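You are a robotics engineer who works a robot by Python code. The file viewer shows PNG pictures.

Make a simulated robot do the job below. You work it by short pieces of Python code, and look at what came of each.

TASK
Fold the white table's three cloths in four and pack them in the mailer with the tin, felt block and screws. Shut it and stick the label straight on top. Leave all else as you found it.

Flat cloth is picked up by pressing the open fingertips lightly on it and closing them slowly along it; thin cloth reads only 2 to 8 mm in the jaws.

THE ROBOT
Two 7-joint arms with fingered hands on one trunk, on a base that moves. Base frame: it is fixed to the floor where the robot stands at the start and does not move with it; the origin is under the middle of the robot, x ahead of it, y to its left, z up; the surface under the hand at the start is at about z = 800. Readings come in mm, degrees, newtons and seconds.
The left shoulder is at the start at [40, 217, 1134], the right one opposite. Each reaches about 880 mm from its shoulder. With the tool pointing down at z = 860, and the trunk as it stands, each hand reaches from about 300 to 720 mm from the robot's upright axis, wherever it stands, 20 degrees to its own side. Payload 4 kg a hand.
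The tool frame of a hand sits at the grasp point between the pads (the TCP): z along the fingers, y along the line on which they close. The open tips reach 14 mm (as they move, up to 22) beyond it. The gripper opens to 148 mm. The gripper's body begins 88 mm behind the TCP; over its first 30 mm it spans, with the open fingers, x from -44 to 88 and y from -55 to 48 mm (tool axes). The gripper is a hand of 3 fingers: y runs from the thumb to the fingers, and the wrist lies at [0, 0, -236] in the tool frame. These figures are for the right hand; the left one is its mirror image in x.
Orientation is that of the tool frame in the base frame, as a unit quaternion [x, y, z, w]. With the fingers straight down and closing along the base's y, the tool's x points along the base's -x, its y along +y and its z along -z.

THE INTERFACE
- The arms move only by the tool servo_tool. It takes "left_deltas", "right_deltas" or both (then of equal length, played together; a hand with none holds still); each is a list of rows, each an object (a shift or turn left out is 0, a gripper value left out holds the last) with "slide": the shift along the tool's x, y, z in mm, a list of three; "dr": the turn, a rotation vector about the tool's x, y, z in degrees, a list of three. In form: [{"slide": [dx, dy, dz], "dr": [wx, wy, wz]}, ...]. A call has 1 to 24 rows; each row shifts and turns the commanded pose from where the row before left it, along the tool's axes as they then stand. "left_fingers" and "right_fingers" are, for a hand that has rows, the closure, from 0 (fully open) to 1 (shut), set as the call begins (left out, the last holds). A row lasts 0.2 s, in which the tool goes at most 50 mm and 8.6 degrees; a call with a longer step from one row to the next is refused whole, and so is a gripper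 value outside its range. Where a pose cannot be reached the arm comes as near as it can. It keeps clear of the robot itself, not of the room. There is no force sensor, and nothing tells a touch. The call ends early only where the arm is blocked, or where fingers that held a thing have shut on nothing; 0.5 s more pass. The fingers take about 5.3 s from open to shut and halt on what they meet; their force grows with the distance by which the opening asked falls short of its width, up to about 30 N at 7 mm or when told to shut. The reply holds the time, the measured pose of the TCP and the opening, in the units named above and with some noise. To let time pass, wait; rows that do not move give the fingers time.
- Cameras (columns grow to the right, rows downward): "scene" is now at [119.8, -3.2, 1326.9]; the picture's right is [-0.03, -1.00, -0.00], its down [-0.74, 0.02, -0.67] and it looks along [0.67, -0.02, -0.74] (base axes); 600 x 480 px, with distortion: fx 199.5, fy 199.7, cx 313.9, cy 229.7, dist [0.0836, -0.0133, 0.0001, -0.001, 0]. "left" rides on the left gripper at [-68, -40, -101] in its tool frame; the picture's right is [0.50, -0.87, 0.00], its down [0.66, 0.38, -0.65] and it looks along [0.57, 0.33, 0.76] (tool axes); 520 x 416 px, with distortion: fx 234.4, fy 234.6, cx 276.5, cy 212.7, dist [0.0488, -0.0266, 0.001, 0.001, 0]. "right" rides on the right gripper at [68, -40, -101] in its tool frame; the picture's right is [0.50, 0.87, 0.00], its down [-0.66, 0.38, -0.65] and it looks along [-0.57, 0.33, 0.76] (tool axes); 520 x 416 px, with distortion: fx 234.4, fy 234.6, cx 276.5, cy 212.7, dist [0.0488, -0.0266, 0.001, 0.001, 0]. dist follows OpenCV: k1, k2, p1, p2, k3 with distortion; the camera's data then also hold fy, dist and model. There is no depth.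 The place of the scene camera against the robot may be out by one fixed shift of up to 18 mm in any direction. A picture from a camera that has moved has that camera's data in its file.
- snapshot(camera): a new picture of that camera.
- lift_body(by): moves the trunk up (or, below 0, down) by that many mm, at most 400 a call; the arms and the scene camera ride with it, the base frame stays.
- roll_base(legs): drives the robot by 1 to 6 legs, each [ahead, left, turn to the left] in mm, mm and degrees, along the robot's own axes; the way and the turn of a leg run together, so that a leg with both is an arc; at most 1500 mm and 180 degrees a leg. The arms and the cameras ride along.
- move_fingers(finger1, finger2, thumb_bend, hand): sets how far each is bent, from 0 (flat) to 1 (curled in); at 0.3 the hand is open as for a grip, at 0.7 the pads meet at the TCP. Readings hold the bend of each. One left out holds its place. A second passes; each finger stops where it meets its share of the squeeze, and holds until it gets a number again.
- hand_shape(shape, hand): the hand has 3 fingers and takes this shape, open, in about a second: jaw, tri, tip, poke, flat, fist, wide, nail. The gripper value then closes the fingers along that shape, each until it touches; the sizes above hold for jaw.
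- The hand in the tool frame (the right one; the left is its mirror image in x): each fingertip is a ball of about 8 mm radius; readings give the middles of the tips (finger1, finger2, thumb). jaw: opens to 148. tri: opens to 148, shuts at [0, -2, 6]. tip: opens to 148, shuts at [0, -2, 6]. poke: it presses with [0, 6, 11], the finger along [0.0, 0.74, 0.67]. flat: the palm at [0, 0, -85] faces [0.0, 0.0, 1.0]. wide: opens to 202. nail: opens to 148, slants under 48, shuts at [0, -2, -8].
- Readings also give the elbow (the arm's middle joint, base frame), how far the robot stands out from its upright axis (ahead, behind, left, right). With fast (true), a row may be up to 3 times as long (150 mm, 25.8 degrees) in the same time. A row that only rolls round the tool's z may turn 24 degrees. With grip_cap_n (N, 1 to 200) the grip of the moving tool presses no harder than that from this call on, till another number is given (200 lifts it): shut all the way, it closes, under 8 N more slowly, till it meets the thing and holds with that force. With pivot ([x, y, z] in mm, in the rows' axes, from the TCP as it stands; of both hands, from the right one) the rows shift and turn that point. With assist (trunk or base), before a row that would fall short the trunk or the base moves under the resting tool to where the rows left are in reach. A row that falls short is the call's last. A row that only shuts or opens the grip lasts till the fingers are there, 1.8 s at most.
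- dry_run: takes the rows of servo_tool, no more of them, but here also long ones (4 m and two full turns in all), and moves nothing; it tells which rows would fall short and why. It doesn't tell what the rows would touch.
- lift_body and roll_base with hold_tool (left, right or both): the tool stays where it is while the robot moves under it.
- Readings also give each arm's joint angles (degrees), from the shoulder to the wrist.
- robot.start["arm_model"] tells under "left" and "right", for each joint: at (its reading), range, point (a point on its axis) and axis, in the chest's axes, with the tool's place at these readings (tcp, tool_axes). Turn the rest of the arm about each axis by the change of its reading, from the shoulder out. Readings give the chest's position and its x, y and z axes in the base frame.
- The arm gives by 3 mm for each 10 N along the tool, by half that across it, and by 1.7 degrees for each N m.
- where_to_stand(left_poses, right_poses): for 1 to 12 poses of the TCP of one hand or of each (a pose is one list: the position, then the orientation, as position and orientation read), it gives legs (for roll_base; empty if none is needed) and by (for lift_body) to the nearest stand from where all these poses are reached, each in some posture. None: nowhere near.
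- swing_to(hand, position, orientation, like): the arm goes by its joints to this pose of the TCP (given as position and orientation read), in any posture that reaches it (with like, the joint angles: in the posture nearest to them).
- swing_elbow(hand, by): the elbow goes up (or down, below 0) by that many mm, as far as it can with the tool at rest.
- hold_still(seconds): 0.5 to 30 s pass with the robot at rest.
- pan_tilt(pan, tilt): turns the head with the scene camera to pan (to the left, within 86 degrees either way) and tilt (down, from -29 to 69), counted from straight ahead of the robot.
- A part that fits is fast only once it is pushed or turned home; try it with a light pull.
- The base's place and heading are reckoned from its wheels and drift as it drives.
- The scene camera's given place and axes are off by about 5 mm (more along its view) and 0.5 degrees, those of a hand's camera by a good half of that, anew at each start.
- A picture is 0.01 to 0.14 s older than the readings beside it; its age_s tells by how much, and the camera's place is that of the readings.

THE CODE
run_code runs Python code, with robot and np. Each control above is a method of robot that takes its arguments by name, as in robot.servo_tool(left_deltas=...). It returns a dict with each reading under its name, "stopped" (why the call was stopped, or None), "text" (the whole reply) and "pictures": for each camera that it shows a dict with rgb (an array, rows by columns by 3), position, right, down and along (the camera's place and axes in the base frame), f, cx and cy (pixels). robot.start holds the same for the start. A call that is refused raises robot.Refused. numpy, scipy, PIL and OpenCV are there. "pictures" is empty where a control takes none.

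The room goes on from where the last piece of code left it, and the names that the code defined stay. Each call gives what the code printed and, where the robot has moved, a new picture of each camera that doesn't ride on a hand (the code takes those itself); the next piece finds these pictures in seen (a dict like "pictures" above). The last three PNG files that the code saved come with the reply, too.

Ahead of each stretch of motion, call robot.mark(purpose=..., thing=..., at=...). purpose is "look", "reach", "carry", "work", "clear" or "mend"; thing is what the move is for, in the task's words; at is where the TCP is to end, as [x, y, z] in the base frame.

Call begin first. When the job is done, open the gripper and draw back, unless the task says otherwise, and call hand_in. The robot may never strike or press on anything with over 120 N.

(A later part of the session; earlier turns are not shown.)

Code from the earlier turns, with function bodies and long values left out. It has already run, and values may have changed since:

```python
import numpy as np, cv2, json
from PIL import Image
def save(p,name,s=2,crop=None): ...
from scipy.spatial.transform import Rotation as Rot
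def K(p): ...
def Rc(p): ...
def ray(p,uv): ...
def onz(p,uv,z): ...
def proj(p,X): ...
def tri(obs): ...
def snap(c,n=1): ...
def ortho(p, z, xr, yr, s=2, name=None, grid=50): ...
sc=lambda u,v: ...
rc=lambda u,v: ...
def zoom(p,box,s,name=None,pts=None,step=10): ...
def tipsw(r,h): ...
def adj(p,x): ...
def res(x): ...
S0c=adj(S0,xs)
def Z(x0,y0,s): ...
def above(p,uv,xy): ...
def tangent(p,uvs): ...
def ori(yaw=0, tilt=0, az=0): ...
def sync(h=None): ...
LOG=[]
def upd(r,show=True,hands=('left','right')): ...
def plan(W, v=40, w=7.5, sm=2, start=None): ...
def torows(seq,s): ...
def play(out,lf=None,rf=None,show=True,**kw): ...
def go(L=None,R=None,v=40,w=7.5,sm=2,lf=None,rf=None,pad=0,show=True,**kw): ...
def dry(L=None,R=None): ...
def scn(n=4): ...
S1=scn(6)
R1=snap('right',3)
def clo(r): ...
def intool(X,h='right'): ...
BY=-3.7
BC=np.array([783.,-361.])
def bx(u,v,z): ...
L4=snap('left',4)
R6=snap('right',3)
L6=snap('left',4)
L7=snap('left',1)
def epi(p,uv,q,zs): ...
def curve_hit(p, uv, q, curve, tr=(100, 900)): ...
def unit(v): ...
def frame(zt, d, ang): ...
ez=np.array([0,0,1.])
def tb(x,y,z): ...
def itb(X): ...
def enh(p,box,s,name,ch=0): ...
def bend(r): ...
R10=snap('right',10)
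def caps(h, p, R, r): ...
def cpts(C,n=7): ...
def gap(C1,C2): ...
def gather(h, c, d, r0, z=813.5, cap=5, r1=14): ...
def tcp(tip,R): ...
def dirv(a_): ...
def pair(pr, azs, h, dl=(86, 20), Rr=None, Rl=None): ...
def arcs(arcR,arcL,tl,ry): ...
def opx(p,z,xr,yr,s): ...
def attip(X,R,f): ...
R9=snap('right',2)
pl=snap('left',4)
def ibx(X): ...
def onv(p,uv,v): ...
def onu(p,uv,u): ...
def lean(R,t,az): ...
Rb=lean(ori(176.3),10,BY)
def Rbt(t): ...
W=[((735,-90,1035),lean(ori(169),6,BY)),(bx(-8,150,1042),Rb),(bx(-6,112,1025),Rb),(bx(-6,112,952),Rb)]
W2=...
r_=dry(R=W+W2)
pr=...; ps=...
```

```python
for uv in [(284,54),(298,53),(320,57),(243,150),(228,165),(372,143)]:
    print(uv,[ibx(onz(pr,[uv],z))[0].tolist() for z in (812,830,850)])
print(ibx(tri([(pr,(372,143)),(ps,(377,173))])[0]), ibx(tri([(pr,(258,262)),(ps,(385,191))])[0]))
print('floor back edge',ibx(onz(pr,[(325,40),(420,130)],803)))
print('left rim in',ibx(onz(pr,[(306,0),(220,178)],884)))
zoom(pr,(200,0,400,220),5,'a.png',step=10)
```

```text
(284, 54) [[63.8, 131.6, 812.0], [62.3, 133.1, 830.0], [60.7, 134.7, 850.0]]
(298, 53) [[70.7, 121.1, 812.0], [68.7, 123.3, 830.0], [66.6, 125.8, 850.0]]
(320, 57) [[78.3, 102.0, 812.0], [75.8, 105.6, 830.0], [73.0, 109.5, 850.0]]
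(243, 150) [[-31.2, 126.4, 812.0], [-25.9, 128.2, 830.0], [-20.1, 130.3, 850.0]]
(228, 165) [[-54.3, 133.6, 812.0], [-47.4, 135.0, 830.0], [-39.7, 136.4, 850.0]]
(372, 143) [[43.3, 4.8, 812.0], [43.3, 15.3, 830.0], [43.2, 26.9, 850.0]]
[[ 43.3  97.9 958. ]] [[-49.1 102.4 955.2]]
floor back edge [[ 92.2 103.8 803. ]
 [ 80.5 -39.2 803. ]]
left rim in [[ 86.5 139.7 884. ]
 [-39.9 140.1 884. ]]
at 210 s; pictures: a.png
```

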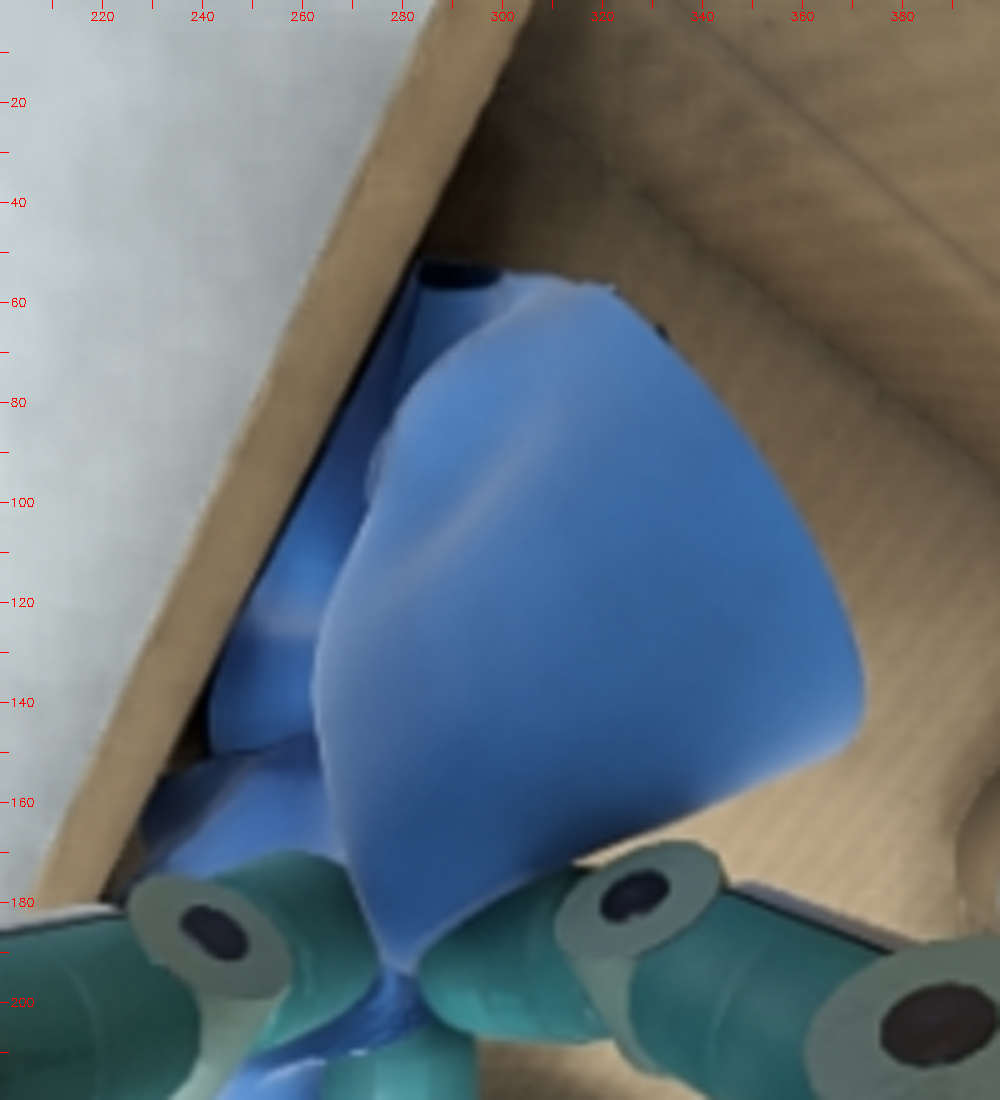

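```python
W2=[(bx(-5,100,936),Rbt(2)),(bx(-4,76,914),Rbt(7)),(bx(-3,42,882),Rbt(14)),(bx(-2,12,850),Rbt(21)),(bx(-2,-6,826),Rbt(26))]
go(R=W2,v=15,sm=2)
pr=snap('right',4); ps=scn(4)
zoom(pr,(0,0,520,416),2,'a.png',step=20); zoom(ps,(320,120,480,250),7,'b.png',step=10)
```

```text
t=214.0 right p=[780.8, -365.3, 828.5] err=[0.2 1.6 2.5] ang=0.2 w=15.0 bend=[0.7, 0.71, 0.66] q=[88.2, 47.0, -106.6, 63.8, -76.1, 67.9, -101.5] el=[460.0, -490.0, 1117.0]
at 214 s; pictures: scene, a.png, b.png
```

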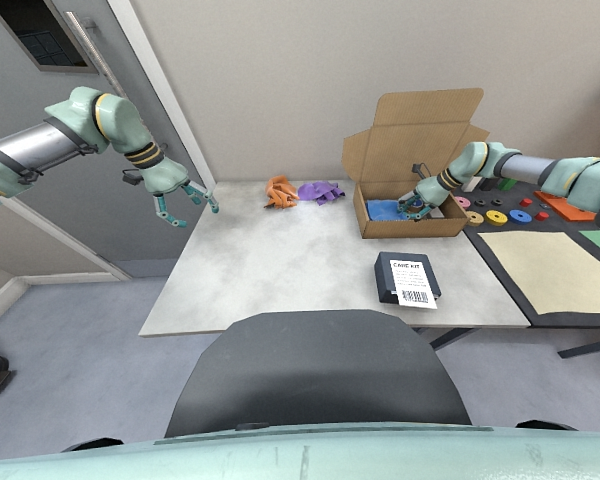

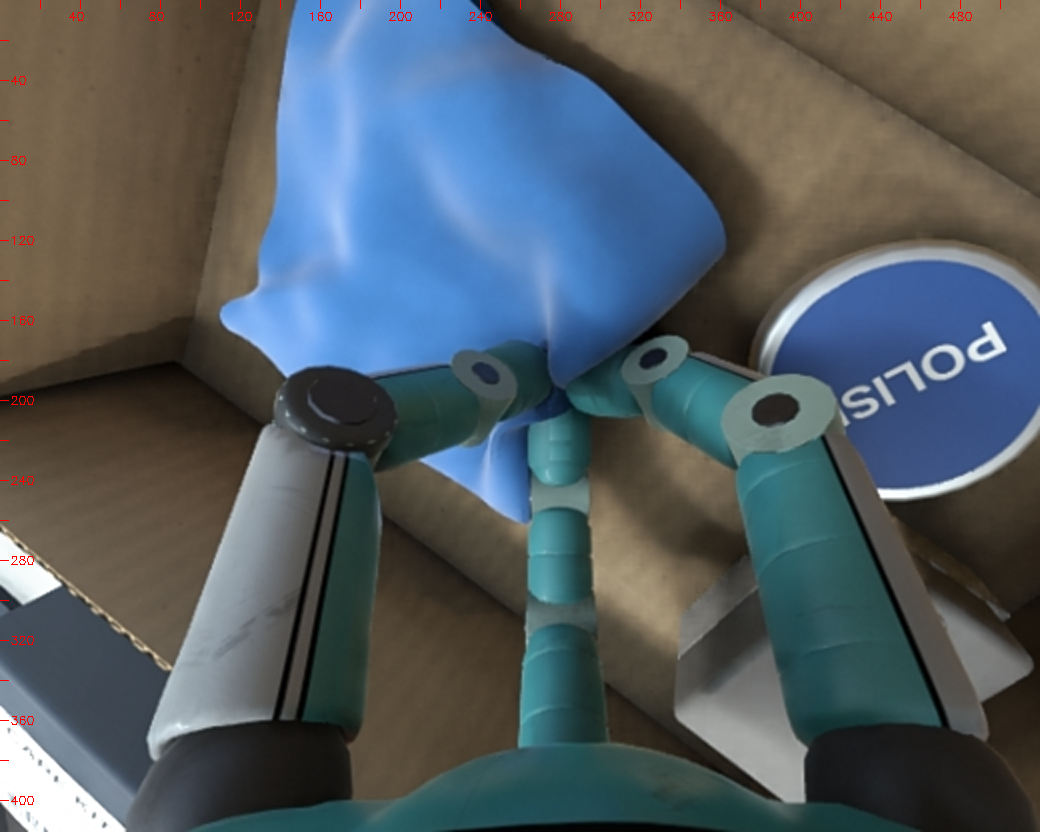

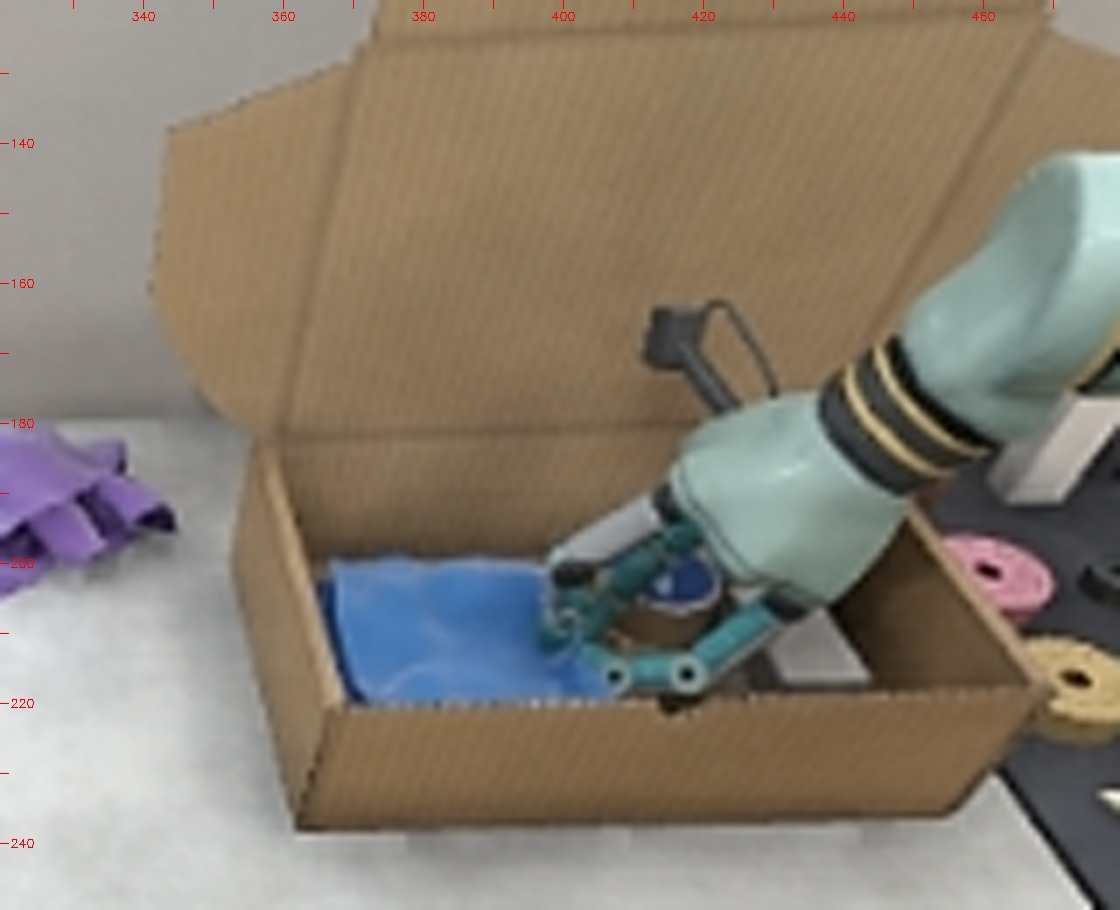

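```python
for uv in [(147,0),(138,100),(130,140),(110,157),(362,120),(240,2)]:
    print(uv,[ibx(onz(pr,[uv],z))[0].tolist() for z in (806,820,835)])
for uv in [(365.5,202),(367,200),(370,219)]:
    print(uv,[ibx(onz(ps,[uv],z))[0].tolist() for z in (806,820,835)])
print('floor left',ibx(onz(pr,[(128,0),(95,165)],803)), 'front',ibx(onz(pr,[(90,181),(195,262)],803)))
ortho(pr,815,(680,880),(-420,-200),4.5,'a.png',grid=20)
```

```text
(147, 0) [[44.9, 122.8, 806.0], [45.1, 108.7, 820.0], [45.4, 93.5, 835.0]]
(138, 100) [[-9.0, 112.3, 806.0], [-3.4, 99.2, 820.0], [2.7, 85.2, 835.0]]
(130, 140) [[-38.0, 110.7, 806.0], [-29.5, 97.8, 820.0], [-20.3, 83.9, 835.0]]
(110, 157) [[-60.6, 123.5, 806.0], [-49.8, 109.3, 820.0], [-38.2, 94.0, 835.0]]
(362, 120) [[53.5, -17.7, 806.0], [52.9, -17.7, 820.0], [52.2, -17.8, 835.0]]
(240, 2) [[68.0, 68.7, 806.0], [65.9, 60.0, 820.0], [63.7, 50.7, 835.0]]
(365.5, 202) [[78.3, 103.1, 806.0], [62.0, 109.1, 820.0], [44.6, 115.6, 835.0]]
(367, 200) [[89.8, 95.0, 806.0], [73.3, 101.2, 820.0], [55.5, 107.9, 835.0]]
(370, 219) [[-13.8, 105.9, 806.0], [-27.5, 111.8, 820.0], [-42.2, 118.2, 835.0]]
floor left [[ 39.2 138.8 803. ]
 [-78.2 138.3 803. ]] front [[-95.2 139.9 803. ]
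 [-98.8  27.6 803. ]]
at 214 s; pictures: a.png
```

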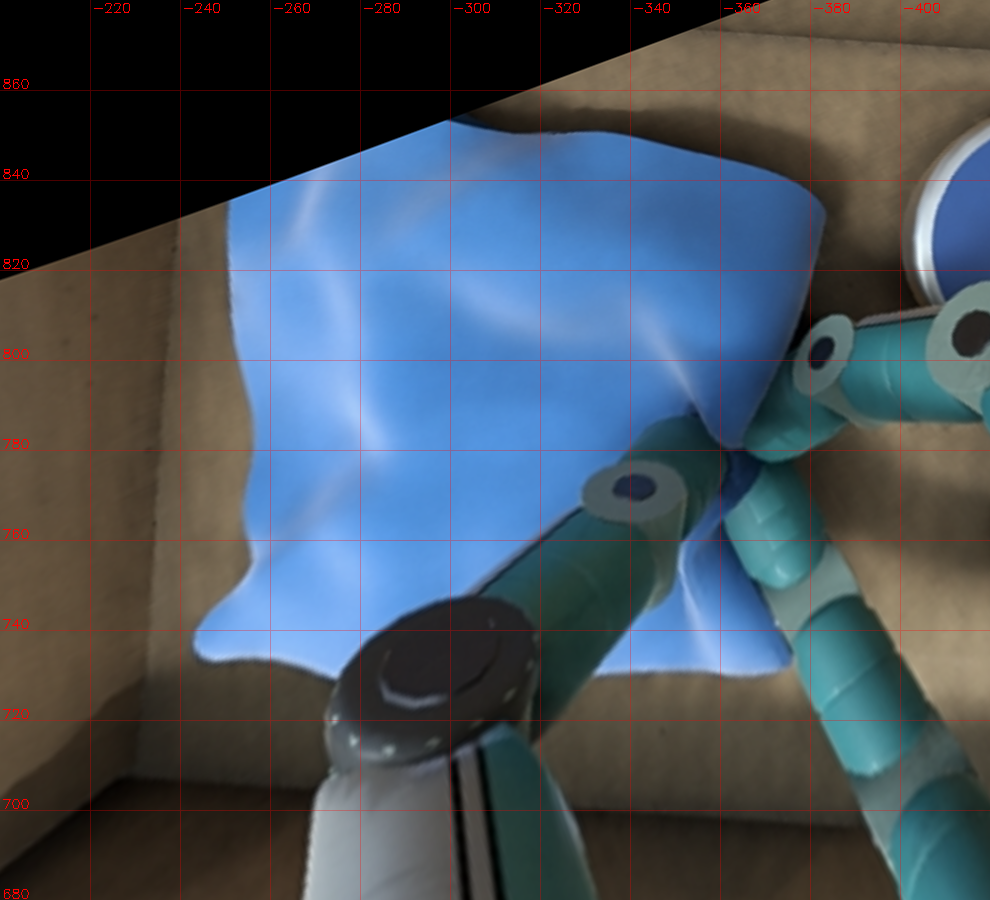

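```python
robot.mark(purpose='clear',thing='blue cloth',at=[float(x) for x in bx(-25,20,985)])
go(R=[(bx(-2,-10,828),None),(bx(-3,-20,838),None)],v=4,sm=1,rf=clo(21))
go(R=[(bx(-5,-28,870),None),(bx(-25,20,985),lean(Rb,8,BY))],v=[16,32],sm=2)
pr=snap('right',4); ps=scn(4)
zoom(pr,(0,0,520,416),2,'a.png',step=20); zoom(ps,(320,120,480,250),7,'b.png',step=10); ortho(pr,815,(680,880),(-420,-200),4.5,'c.png',grid=20)
for i,l in enumerate(LOG):
    if 55<l['time']<150:
        s=f"{i} t={l['time']}"
        for h in ('left','right'):
            if h+'_position' in l:
                R=Rot.from_quat(l[h+'_orientation']); s+=f" | {h[0]} {np.round(l[h+'_position']).astype(int).tolist()} z={R.apply([0,0,1]).round(2).tolist()} th={R.apply([0,-1,0]).round(2).tolist()} w={l[h+'_grip_width']:.0f}"
        print(s)
```

```text
t=215.8 right p=[778.9, -379.9, 840.4] err=[0.2 0.9 2.4] ang=0.1 w=26.6 bend=[0.63, 0.63, 0.63] q=[89.3, 48.1, -106.6, 62.7, -76.1, 70.5, -103.9] el=[456.0, -495.0, 1122.0]
t=218.1 right p=[758.5, -337.7, 987.4] err=[-0.8  1.7  2.4] ang=0.4 w=26.6 bend=[0.63, 0.63, 0.63] q=[118.5, 44.4, -120.7, 93.1, -105.6, 78.1, -67.2] el=[444.0, -478.0, 1254.0]
18 t=55.3 | l [745, 225, 966] z=[-0.0, -0.0, -1.0] th=[-0.26, 0.97, -0.0] w=102 | r [785, -48, 821] z=[0.1, 0.07, -0.99] th=[0.98, -0.15, 0.08] w=53
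19 t=59.3 | l [745, 224, 966] z=[-0.0, -0.0, -1.0] th=[-0.26, 0.97, -0.0] w=102 | r [824, -428, 906] z=[0.11, -0.04, -0.99] th=[0.44, -0.9, 0.09] w=53
20 t=60.8 | l [745, 224, 966] z=[-0.0, -0.0, -1.0] th=[-0.26, 0.97, -0.0] w=102 | r [825, -427, 824] z=[0.11, -0.04, -0.99] th=[0.44, -0.9, 0.09] w=53
21 t=62.1 | l [745, 224, 966] z=[-0.0, -0.0, -1.0] th=[-0.26, 0.97, -0.0] w=102 | r [825, -427, 823] z=[0.11, -0.04, -0.99] th=[0.44, -0.9, 0.09] w=72
22 t=63.5 | l [745, 224, 966] z=[-0.0, -0.0, -1.0] th=[-0.26, 0.97, -0.0] w=102 | r [809, -412, 932] z=[0.11, -0.04, -0.99] th=[0.44, -0.9, 0.09] w=72
23 t=67.4 | l [855, 265, 881] z=[0.06, 0.0, -1.0] th=[-0.41, 0.91, -0.02] w=38 | r [658, -60, 952] z=[-0.0, 0.0, -1.0] th=[0.35, -0.94, -0.0] w=45
24 t=68.9 | l [864, 270, 816] z=[0.01, -0.0, -1.0] th=[-0.41, 0.91, -0.01] w=28 | r [658, -60, 952] z=[-0.0, 0.0, -1.0] th=[0.35, -0.94, -0.0] w=45
25 t=70.6 | l [863, 269, 818] z=[-0.0, -0.0, -1.0] th=[-0.41, 0.91, -0.0] w=0 | r [658, -61, 952] z=[-0.0, 0.0, -1.0] th=[0.35, -0.94, -0.0] w=45
26 t=72.3 | l [856, 268, 861] z=[-0.0, -0.0, -1.0] th=[-0.41, 0.91, 0.0] w=0 | r [659, -60, 951] z=[-0.0, 0.0, -1.0] th=[0.35, -0.94, -0.0] w=45
27 t=75.7 | l [699, 200, 1121] z=[0.45, -0.12, -0.89] th=[-0.21, 0.95, -0.24] w=0 | r [659, -60, 951] z=[-0.0, 0.0, -1.0] th=[0.35, -0.94, -0.0] w=45
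28 t=83.9 | l [690, 210, 1131] z=[0.24, -0.34, -0.91] th=[0.59, -0.69, 0.42] w=0 | r [648, -10, 932] z=[0.16, 0.75, -0.64] th=[0.33, -0.65, -0.68] w=64
29 t=88.1 | l [690, 210, 1131] z=[0.24, -0.34, -0.91] th=[0.59, -0.69, 0.42] w=0 | r [649, -10, 931] z=[0.16, 0.75, -0.64] th=[0.33, -0.65, -0.68] w=64
30 t=90.5 | l [690, 210, 1131] z=[0.24, -0.34, -0.91] th=[0.59, -0.69, 0.42] w=0 | r [635, 122, 928] z=[-0.18, 0.79, -0.59] th=[0.28, -0.53, -0.8] w=37
31 t=92.1 | l [690, 211, 1131] z=[0.24, -0.34, -0.91] th=[0.59, -0.69, 0.42] w=0 | r [635, 184, 929] z=[-0.18, 0.79, -0.59] th=[0.28, -0.53, -0.8] w=37
32 t=95.0 | l [690, 210, 1131] z=[0.24, -0.34, -0.91] th=[0.59, -0.69, 0.42] w=0 | r [635, 184, 929] z=[-0.18, 0.79, -0.59] th=[0.28, -0.53, -0.8] w=0
33 t=99.6 | l [750, 209, 1081] z=[0.2, -0.17, -0.97] th=[0.71, 0.71, 0.02] w=0 | r [734, 6, 1082] z=[0.2, 0.17, -0.97] th=[0.45, -0.89, -0.06] w=0
34 t=104.8 | l [557, 222, 873] z=[0.04, -0.06, -1.0] th=[0.71, 0.71, -0.02] w=0 | r [541, 20, 873] z=[0.04, 0.06, -1.0] th=[0.44, -0.9, -0.04] w=0
35 t=107.6 | l [726, 217, 837] z=[-0.0, -0.05, -1.0] th=[0.79, 0.62, -0.03] w=0 | r [680, 16, 838] z=[-0.0, 0.05, -1.0] th=[0.33, -0.94, -0.05] w=0
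36 t=108.9 | l [728, 228, 823] z=[0.0, -0.06, -1.0] th=[0.79, 0.61, -0.04] w=0 | r [683, 17, 822] z=[0.0, 0.05, -1.0] th=[0.33, -0.94, -0.05] w=0
37 t=110.2 | l [728, 231, 822] z=[0.0, -0.05, -1.0] th=[0.79, 0.62, -0.03] w=32 | r [683, 15, 822] z=[0.0, 0.05, -1.0] th=[0.33, -0.94, -0.05] w=32
38 t=111.6 | l [733, 230, 861] z=[-0.0, -0.05, -1.0] th=[0.79, 0.62, -0.03] w=32 | r [688, 14, 862] z=[0.0, 0.05, -1.0] th=[0.33, -0.94, -0.05] w=32
39 t=112.4 | l [733, 230, 861] z=[0.0, -0.05, -1.0] th=[0.79, 0.62, -0.03] w=31 | r [688, 13, 861] z=[0.0, 0.05, -1.0] th=[0.33, -0.94, -0.05] w=32
40 t=114.0 | l [735, 220, 817] z=[0.0, -0.0, -1.0] th=[0.79, 0.62, -0.0] w=31 | r [687, 13, 862] z=[0.0, 0.05, -1.0] th=[0.33, -0.94, -0.05] w=32
41 t=115.3 | l [735, 220, 817] z=[-0.0, -0.0, -1.0] th=[0.79, 0.62, -0.0] w=59 | r [687, 14, 862] z=[0.0, 0.05, -1.0] th=[0.33, -0.94, -0.05] w=32
42 t=116.6 | l [738, 222, 837] z=[0.0, -0.0, -1.0] th=[0.79, 0.62, -0.0] w=59 | r [688, 13, 862] z=[0.0, 0.05, -1.0] th=[0.33, -0.94, -0.05] w=32
43 t=118.1 | l [743, 223, 834] z=[0.0, -0.0, -1.0] th=[0.79, 0.62, -0.0] w=20 | r [688, 14, 862] z=[0.0, 0.05, -1.0] th=[0.33, -0.94, -0.05] w=32
44 t=119.2 | l [743, 222, 819] z=[0.0, -0.0, -1.0] th=[0.79, 0.62, -0.0] w=20 | r [688, 14, 862] z=[0.0, 0.05, -1.0] th=[0.33, -0.94, -0.05] w=32
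45 t=121.0 | l [743, 222, 820] z=[0.0, -0.0, -1.0] th=[0.79, 0.62, -0.0] w=0 | r [687, 14, 862] z=[0.0, 0.05, -1.0] th=[0.33, -0.94, -0.05] w=32
46 t=122.6 | l [737, 229, 850] z=[0.0, -0.0, -1.0] th=[0.79, 0.62, -0.0] w=0 | r [688, 13, 862] z=[0.0, 0.05, -1.0] th=[0.33, -0.94, -0.05] w=32
47 t=124.3 | l [738, 228, 851] z=[0.0, -0.0, -1.0] th=[0.79, 0.62, -0.0] w=11 | r [688, 14, 862] z=[0.0, 0.05, -1.0] th=[0.33, -0.94, -0.05] w=32
48 t=125.7 | l [741, 217, 817] z=[-0.0, -0.05, -1.0] th=[0.87, 0.5, -0.03] w=35 | r [687, 13, 863] z=[0.0, 0.05, -1.0] th=[0.33, -0.94, -0.05] w=32
49 t=126.7 | l [741, 216, 817] z=[-0.0, -0.05, -1.0] th=[0.87, 0.5, -0.03] w=55 | r [687, 13, 862] z=[0.0, 0.05, -1.0] th=[0.33, -0.94, -0.05] w=32
50 t=128.5 | l [735, 221, 881] z=[0.0, 0.0, -1.0] th=[0.71, 0.71, 0.0] w=61 | r [688, 14, 862] z=[0.0, 0.05, -1.0] th=[0.33, -0.94, -0.05] w=32
51 t=132.1 | l [765, 165, 901] z=[-0.0, -0.0, -1.0] th=[0.87, -0.5, -0.0] w=52 | r [616, 37, 842] z=[0.01, 0.04, -1.0] th=[0.7, -0.72, -0.02] w=51
52 t=133.4 | l [765, 165, 902] z=[-0.0, -0.0, -1.0] th=[0.87, -0.5, -0.0] w=52 | r [619, 31, 816] z=[0.01, 0.04, -1.0] th=[0.7, -0.72, -0.02] w=52
53 t=135.6 | l [765, 165, 902] z=[-0.0, -0.0, -1.0] th=[0.87, -0.5, -0.0] w=52 | r [624, 51, 815] z=[0.01, 0.04, -1.0] th=[0.7, -0.72, -0.02] w=15
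54 t=136.9 | l [765, 165, 902] z=[-0.0, -0.0, -1.0] th=[0.87, -0.5, -0.0] w=52 | r [625, 53, 817] z=[0.01, 0.04, -1.0] th=[0.7, -0.72, -0.02] w=12
55 t=139.5 | l [708, 8, 851] z=[0.01, 0.04, -1.0] th=[0.7, -0.72, -0.02] w=52 | r [622, 54, 825] z=[0.47, -0.13, -0.87] th=[0.27, -0.92, 0.28] w=11
56 t=140.7 | l [700, 9, 836] z=[0.0, 0.04, -1.0] th=[0.85, -0.53, -0.02] w=52 | r [622, 54, 825] z=[0.47, -0.13, -0.87] th=[0.27, -0.92, 0.28] w=11
57 t=142.1 | l [700, 9, 816] z=[0.0, 0.04, -1.0] th=[0.85, -0.53, -0.02] w=52 | r [622, 54, 825] z=[0.47, -0.13, -0.87] th=[0.27, -0.92, 0.28] w=11
58 t=143.9 | l [700, 25, 816] z=[0.0, 0.04, -1.0] th=[0.85, -0.53, -0.02] w=14 | r [622, 54, 825] z=[0.47, -0.13, -0.87] th=[0.27, -0.92, 0.28] w=11
59 t=146.1 | l [700, 26, 819] z=[0.0, 0.04, -1.0] th=[0.85, -0.53, -0.02] w=0 | r [622, 54, 825] z=[0.47, -0.13, -0.87] th=[0.27, -0.92, 0.28] w=11
60 t=148.0 | l [702, 27, 839] z=[0.0, 0.04, -1.0] th=[0.85, -0.53, -0.02] w=0 | r [622, 54, 825] z=[0.47, -0.13, -0.87] th=[0.27, -0.92, 0.28] w=11
at 218 s; pictures: scene, a.png, b.png, c.png
```

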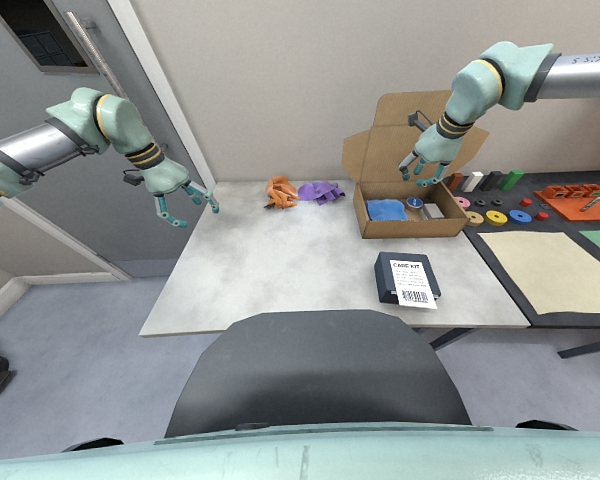

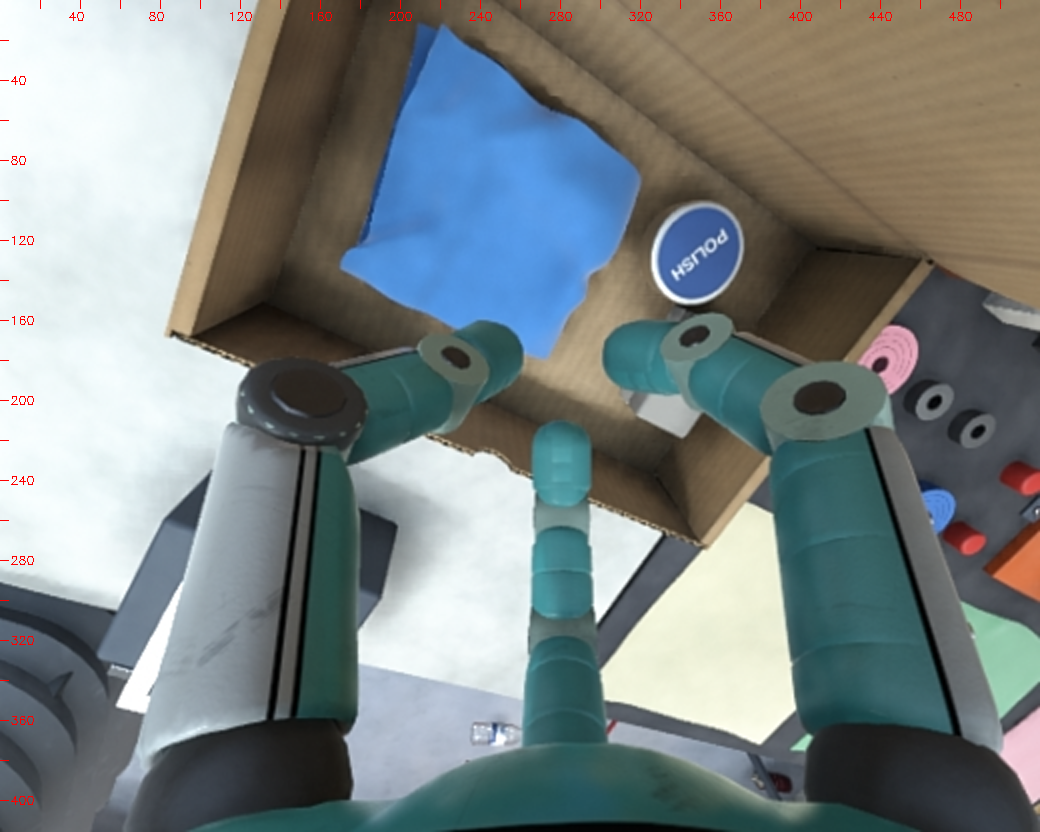

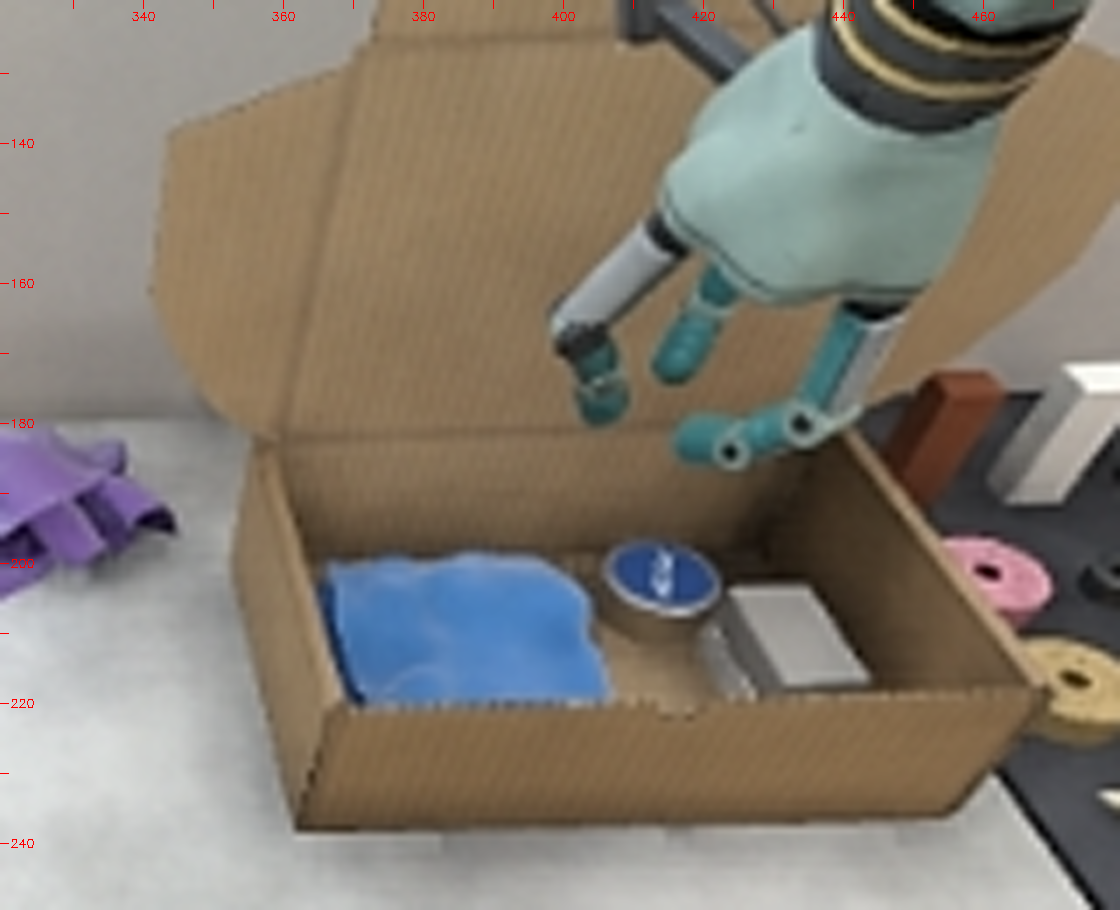

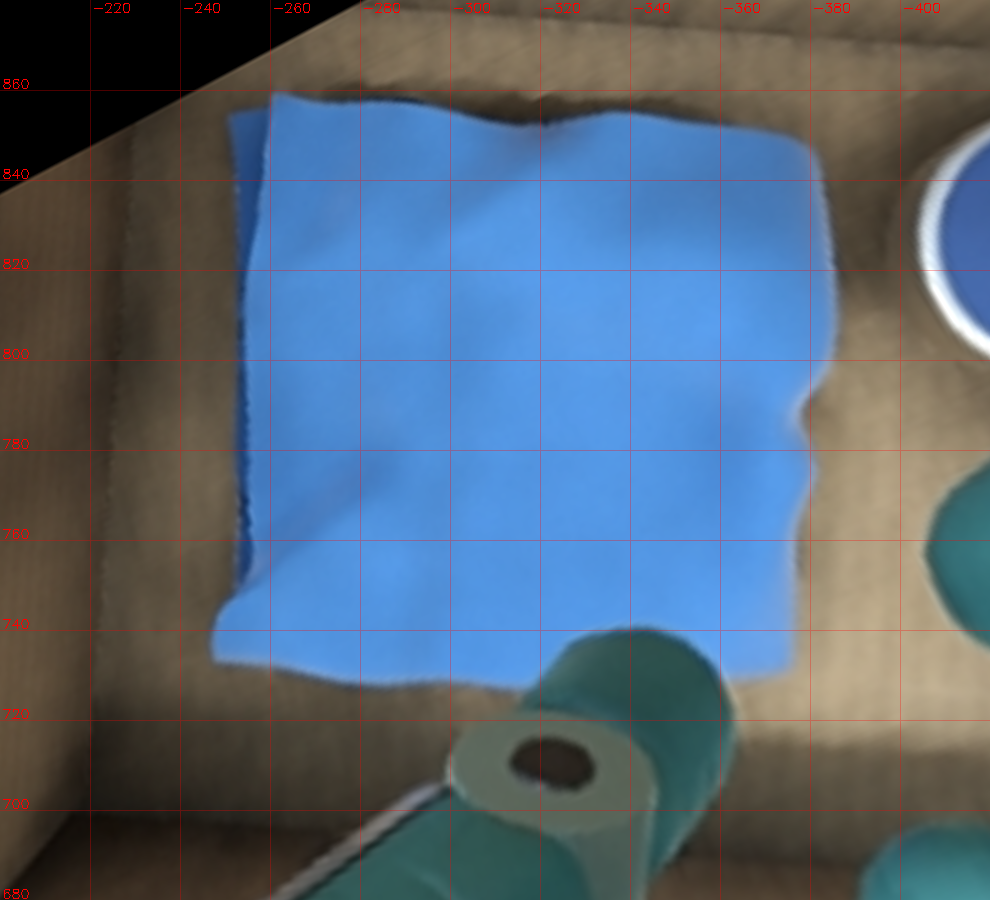

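```python
def crop(p,X,half,s):
    c=proj(p,np.array([X],float))[0]; H,Wd=p['rgb'].shape[:2]
    x0=int(np.clip(c[0]-half,0,Wd-2*half)); y0=int(np.clip(c[1]-half,0,H-2*half))
    return zoom(p,(x0,y0,x0+2*half,y0+2*half),s)
Xo=(915,60,820)
ps=scn(8); pl=snap('left',6)
ims=[crop(ps,Xo,30,10),crop(L6,Xo,75,4),crop(R1,Xo,50,6),crop(L7,Xo,100,3)]
Image.fromarray(np.vstack([np.hstack(ims[:2]),np.hstack(ims[2:])])).save('a.png')
ims=[crop(R9,(890,90,810),75,4),crop(R10,(890,90,810),60,5),crop(L4,Xo,60,5),crop(R6,Xo,75,4)]
Image.fromarray(np.vstack([np.hstack(ims[:2]),np.hstack(ims[2:])])).save('b.png')
```

```text
at 218 s; pictures: a.png, b.png
```

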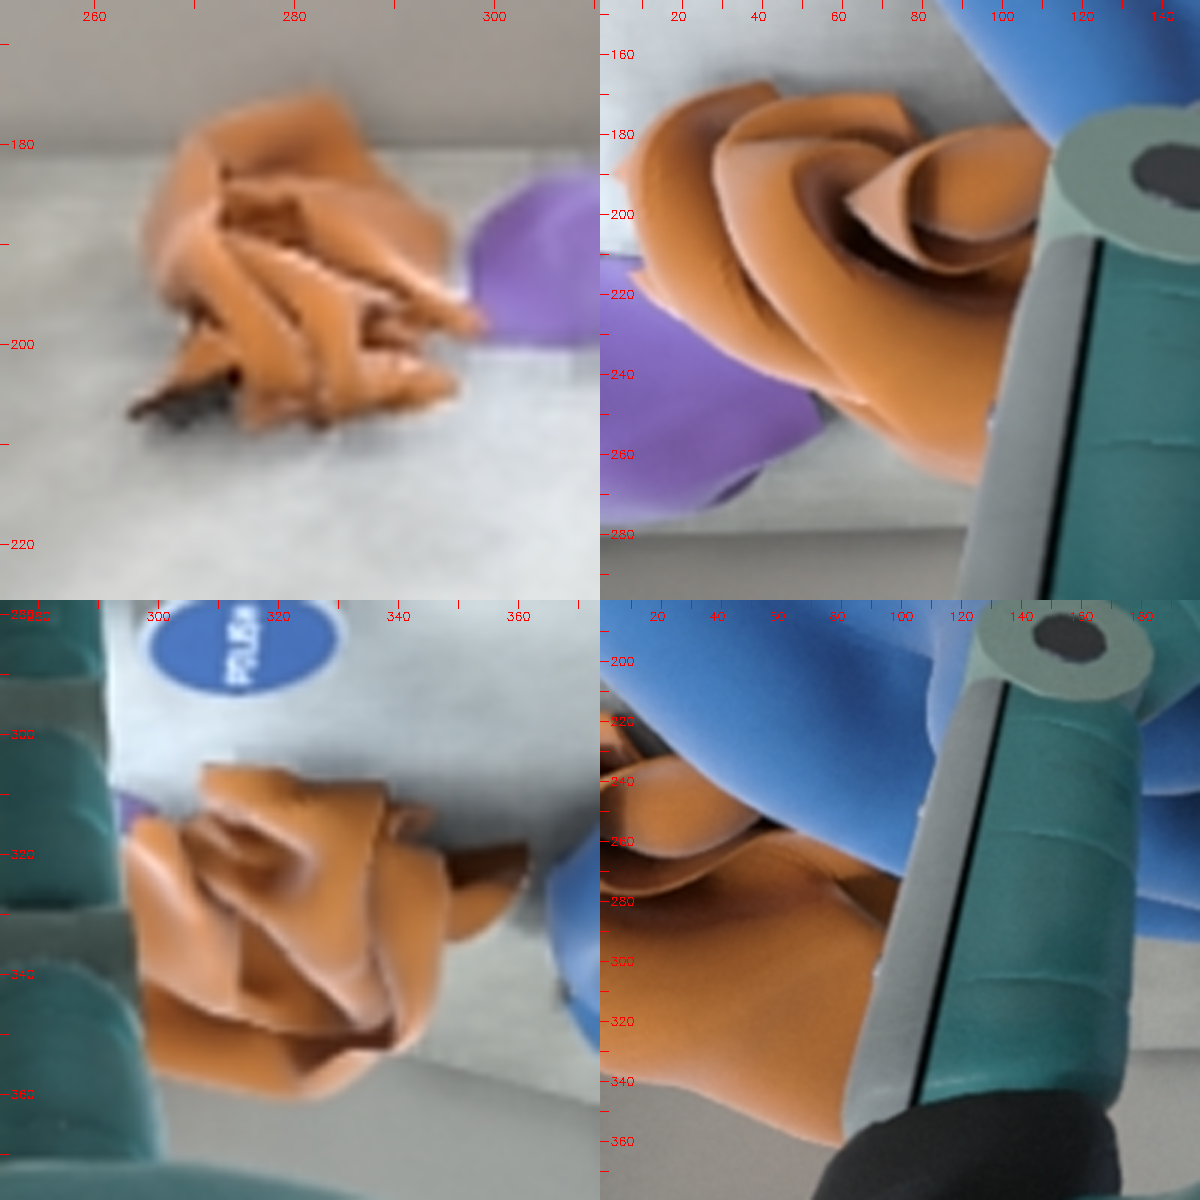

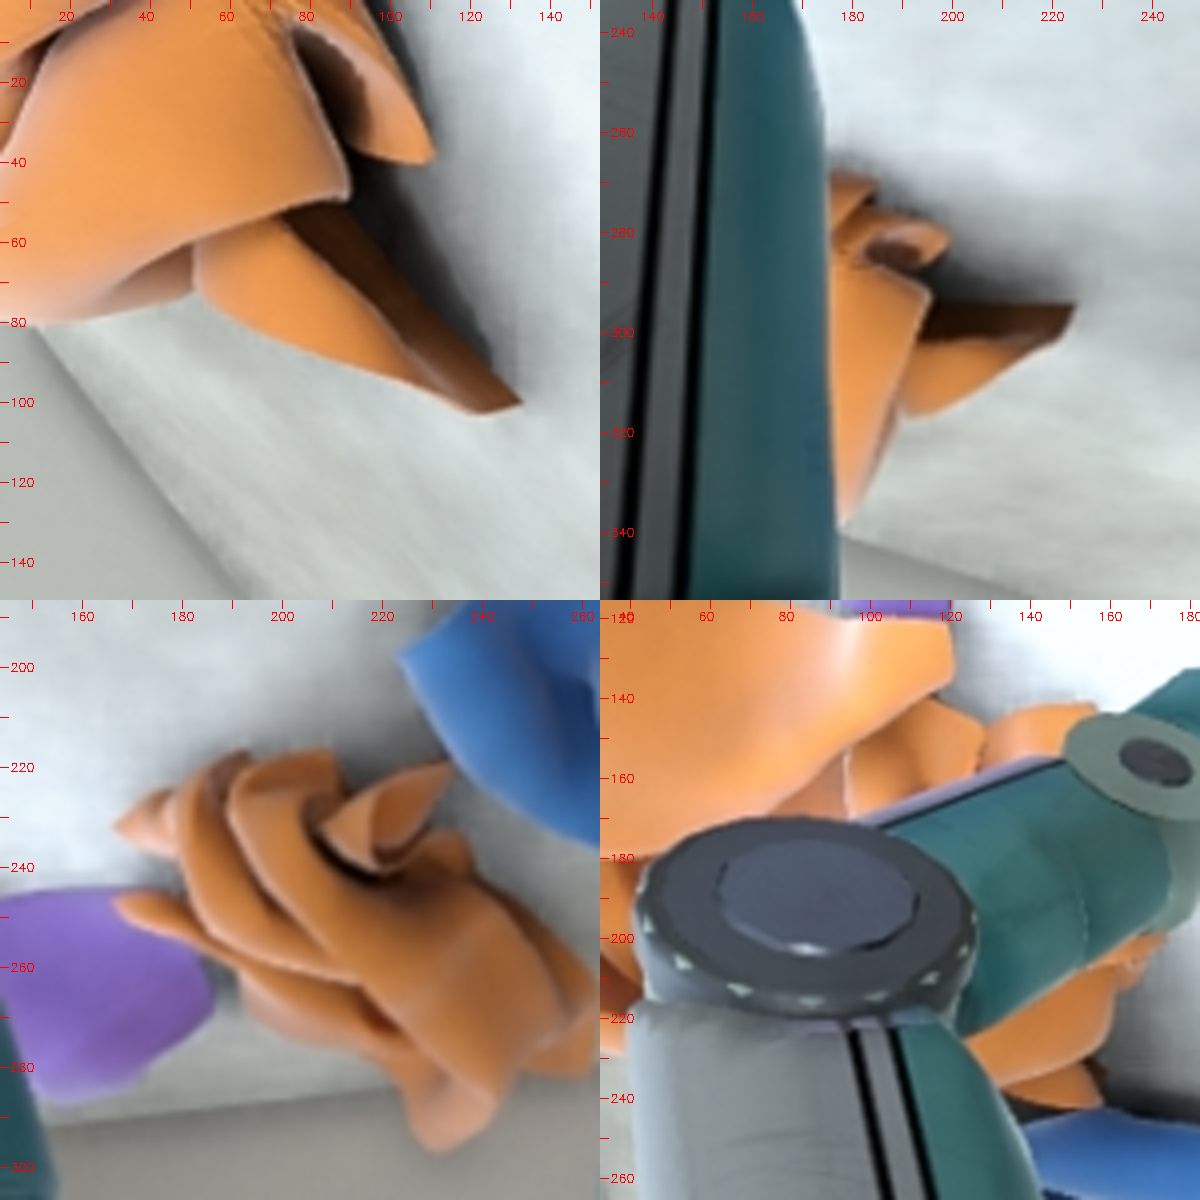

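```python
print('tip',tri([(R9,(132.5,100)),(R10,(225,294.5)),(L4,(234,219)),(R1,(362,318))]))
print('tip',tri([(R9,(132.5,100)),(L4,(234,219)),(ps,(263.5,207))]))
print('base top',tri([(R9,(51,66)),(R10,(190,314)),(L4,(208,232))]))
for uv in [(120,102),(105,92),(90,70),(72,53),(100,62)]:
    print(uv,curve_hit(R9,uv,L4,[(234,219),(226,222),(220,227),(218,234),(221,239),(227,234),(231,226),(234,219)]),curve_hit(R9,uv,ps,[(263.5,207),(268,204),(273,202),(275,203)]))
zoom(L4,(190,200,260,260),14,'a.png',step=10); zoom(L6,(40,160,130,230),11,'b.png',step=10)
ortho(ps,815,(820,1040),(-200,160),3,'c.png',grid=20)
```

```text
tip (array([872.9, 125.9, 804.8]), [[-3.4, 1.7], [-2.1, 1.1], [0.4, -5.2], [-0.8, 1.0]])
tip (array([876.1, 125.3, 806. ]), [[-8.4, 0.3], [0.7, -3.0], [0.3, 0.4]])
base top (array([876.1,  88.2, 836.8]), [[6.4, 2.7], [1.1, -2.2], [-0.9, 3.4]])
(120, 102) (array([876.5, 124.9, 809.6]), 1.2, array([234.2, 217.8])) (array([874.7, 123.5, 810.7]), 0.0, array([264. , 206.6]))
(105, 92) (array([875.6, 112.6, 817.2]), 0.1, array([225.3, 222.5])) (array([876.3, 113.1, 816.8]), 0.0, array([266.6, 204.9]))
(90, 70) (array([883.7, 101.2, 814.5]), 0.0, array([220.7, 226.5])) (array([891.7, 105.9, 809.7]), 0.0, array([269.1, 203.6]))
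(72, 53) (array([893.5,  93.4, 814.3]), 0.0, array([218.6, 231.8])) (array([891.5,  92.4, 815.4]), 0.0, array([272.5, 202.2]))
(100, 62) (array([889.4, 103.2, 801.4]), 0.0, array([225. , 222.9])) (array([918.4, 119.8, 782.3]), 0.0, array([267.1, 204.6]))
at 218 s; pictures: a.png, b.png, c.png
```

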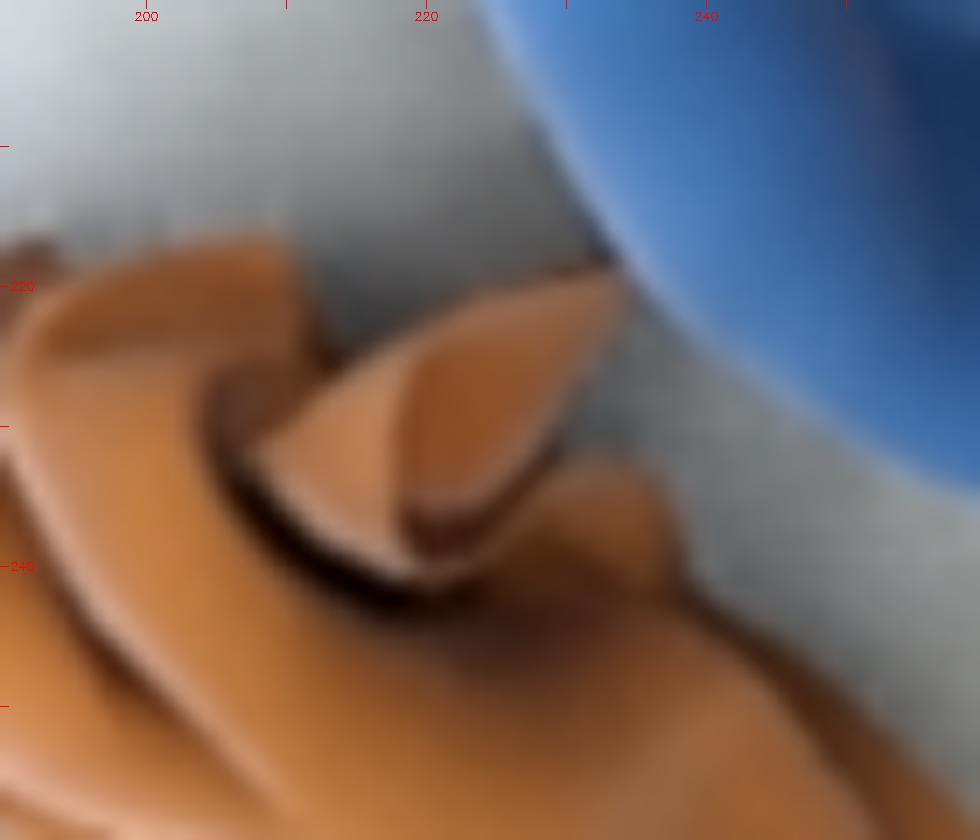

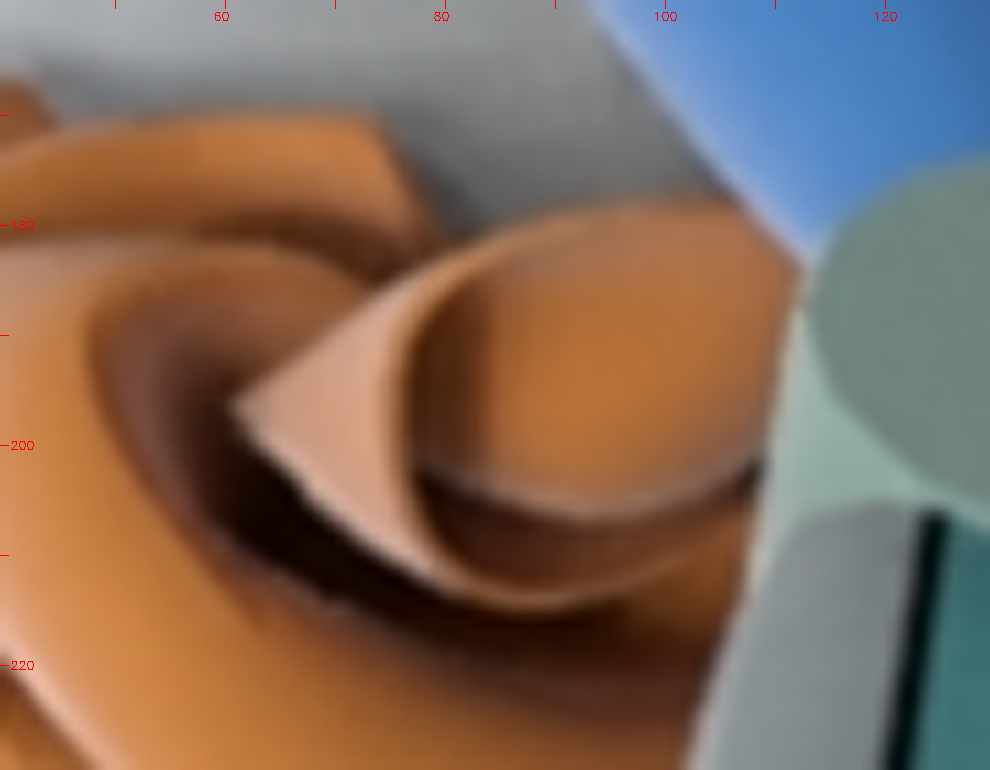

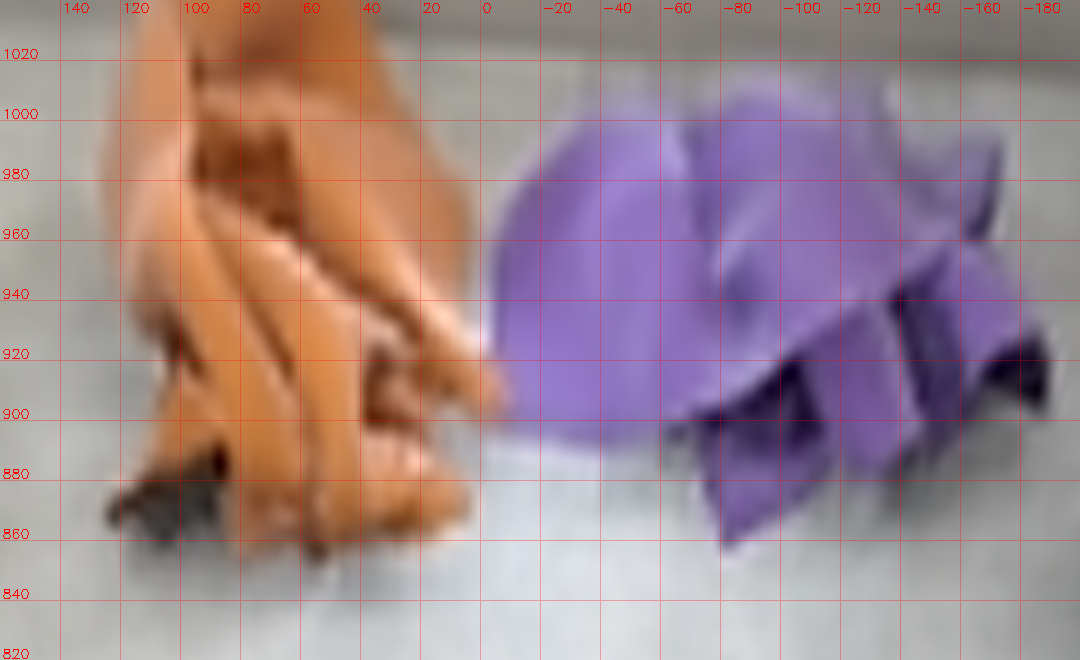

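```python
Rl=ori(100,22,-55)
def low(h,p,R,r): return min(min(a_[2],b_[2])-rad for a_,b_,rad in caps(h,p,R,r)[:9])
G=np.array([879,110,812.]); P=tcp(G,Rl); print(P,low('left',P,Rl,19),low('left',P,Rl,9))
Ppre=P-45*Rl.apply(ez)+np.array([-4,2,0])
Rw=ori(85,38,85); Pw=np.array([660,-70,955.])
r_=dry(L=[(Ppre,Rl),(P,Rl)]); r2=dry(R=[((700,-230,985),ori(135,22,50)),(Pw,Rw)])
if 'every row is in reach' in r_['text'] and 'every row is in reach' in r2['text']:
    robot.mark(purpose='reach',thing='orange cloth',at=[float(x) for x in P])
    go(L=[((805,195,905),ori(105,17,-70)),(Ppre,Rl)],R=[((700,-230,985),ori(135,22,50)),(Pw,Rw)],v=36,w=8,lf=clo(19),rf=clo(28))
    pl=snap('left',4); pr=snap('right',4); LO1=pl
    zoom(pl,(0,0,520,416),2,'a.png',step=20,pts=proj(pl,np.array([[875,125,806],[876,88,835],G]))); zoom(pr,(0,0,520,416),2,'b.png',step=20)
```

```text
[877.7 111.8 817.6] 796.4095590576082 800.1413700799197
every row is in reach
left fingertips at the last pose, as now bent (base frame): [[848.0, 146.0, 795.0], [860.0, 66.0, 825.0], [926.0, 121.0, 822.0]]
every row is in reach
right fingertips at the last pose, as now bent (base frame): [[648.0, -79.0, 941.0], [650.0, -51.0, 964.0], [681.0, -68.0, 953.0]]
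t=222.6 left p=[862.5, 128.5, 861.2] err=[-1.5  0.9  1.9] ang=0.5 w=22.0 bend=[0.64, 0.64, 0.64] q=[77.8, 30.9, -75.0, 66.8, -121.8, 86.6, 22.1] el=[570.0, 348.0, 1073.0]
t=222.6 right p=[659.2, -68.7, 956.7] err=[-0.8  1.3  1.7] ang=0.4 w=39.9 bend=[0.59, 0.59, 0.59] q=[96.9, 38.7, -97.6, 107.7, -85.3, 58.6, 46.9] el=[495.0, -450.0, 1167.0]
at 223 s; pictures: scene, a.png, b.png
```

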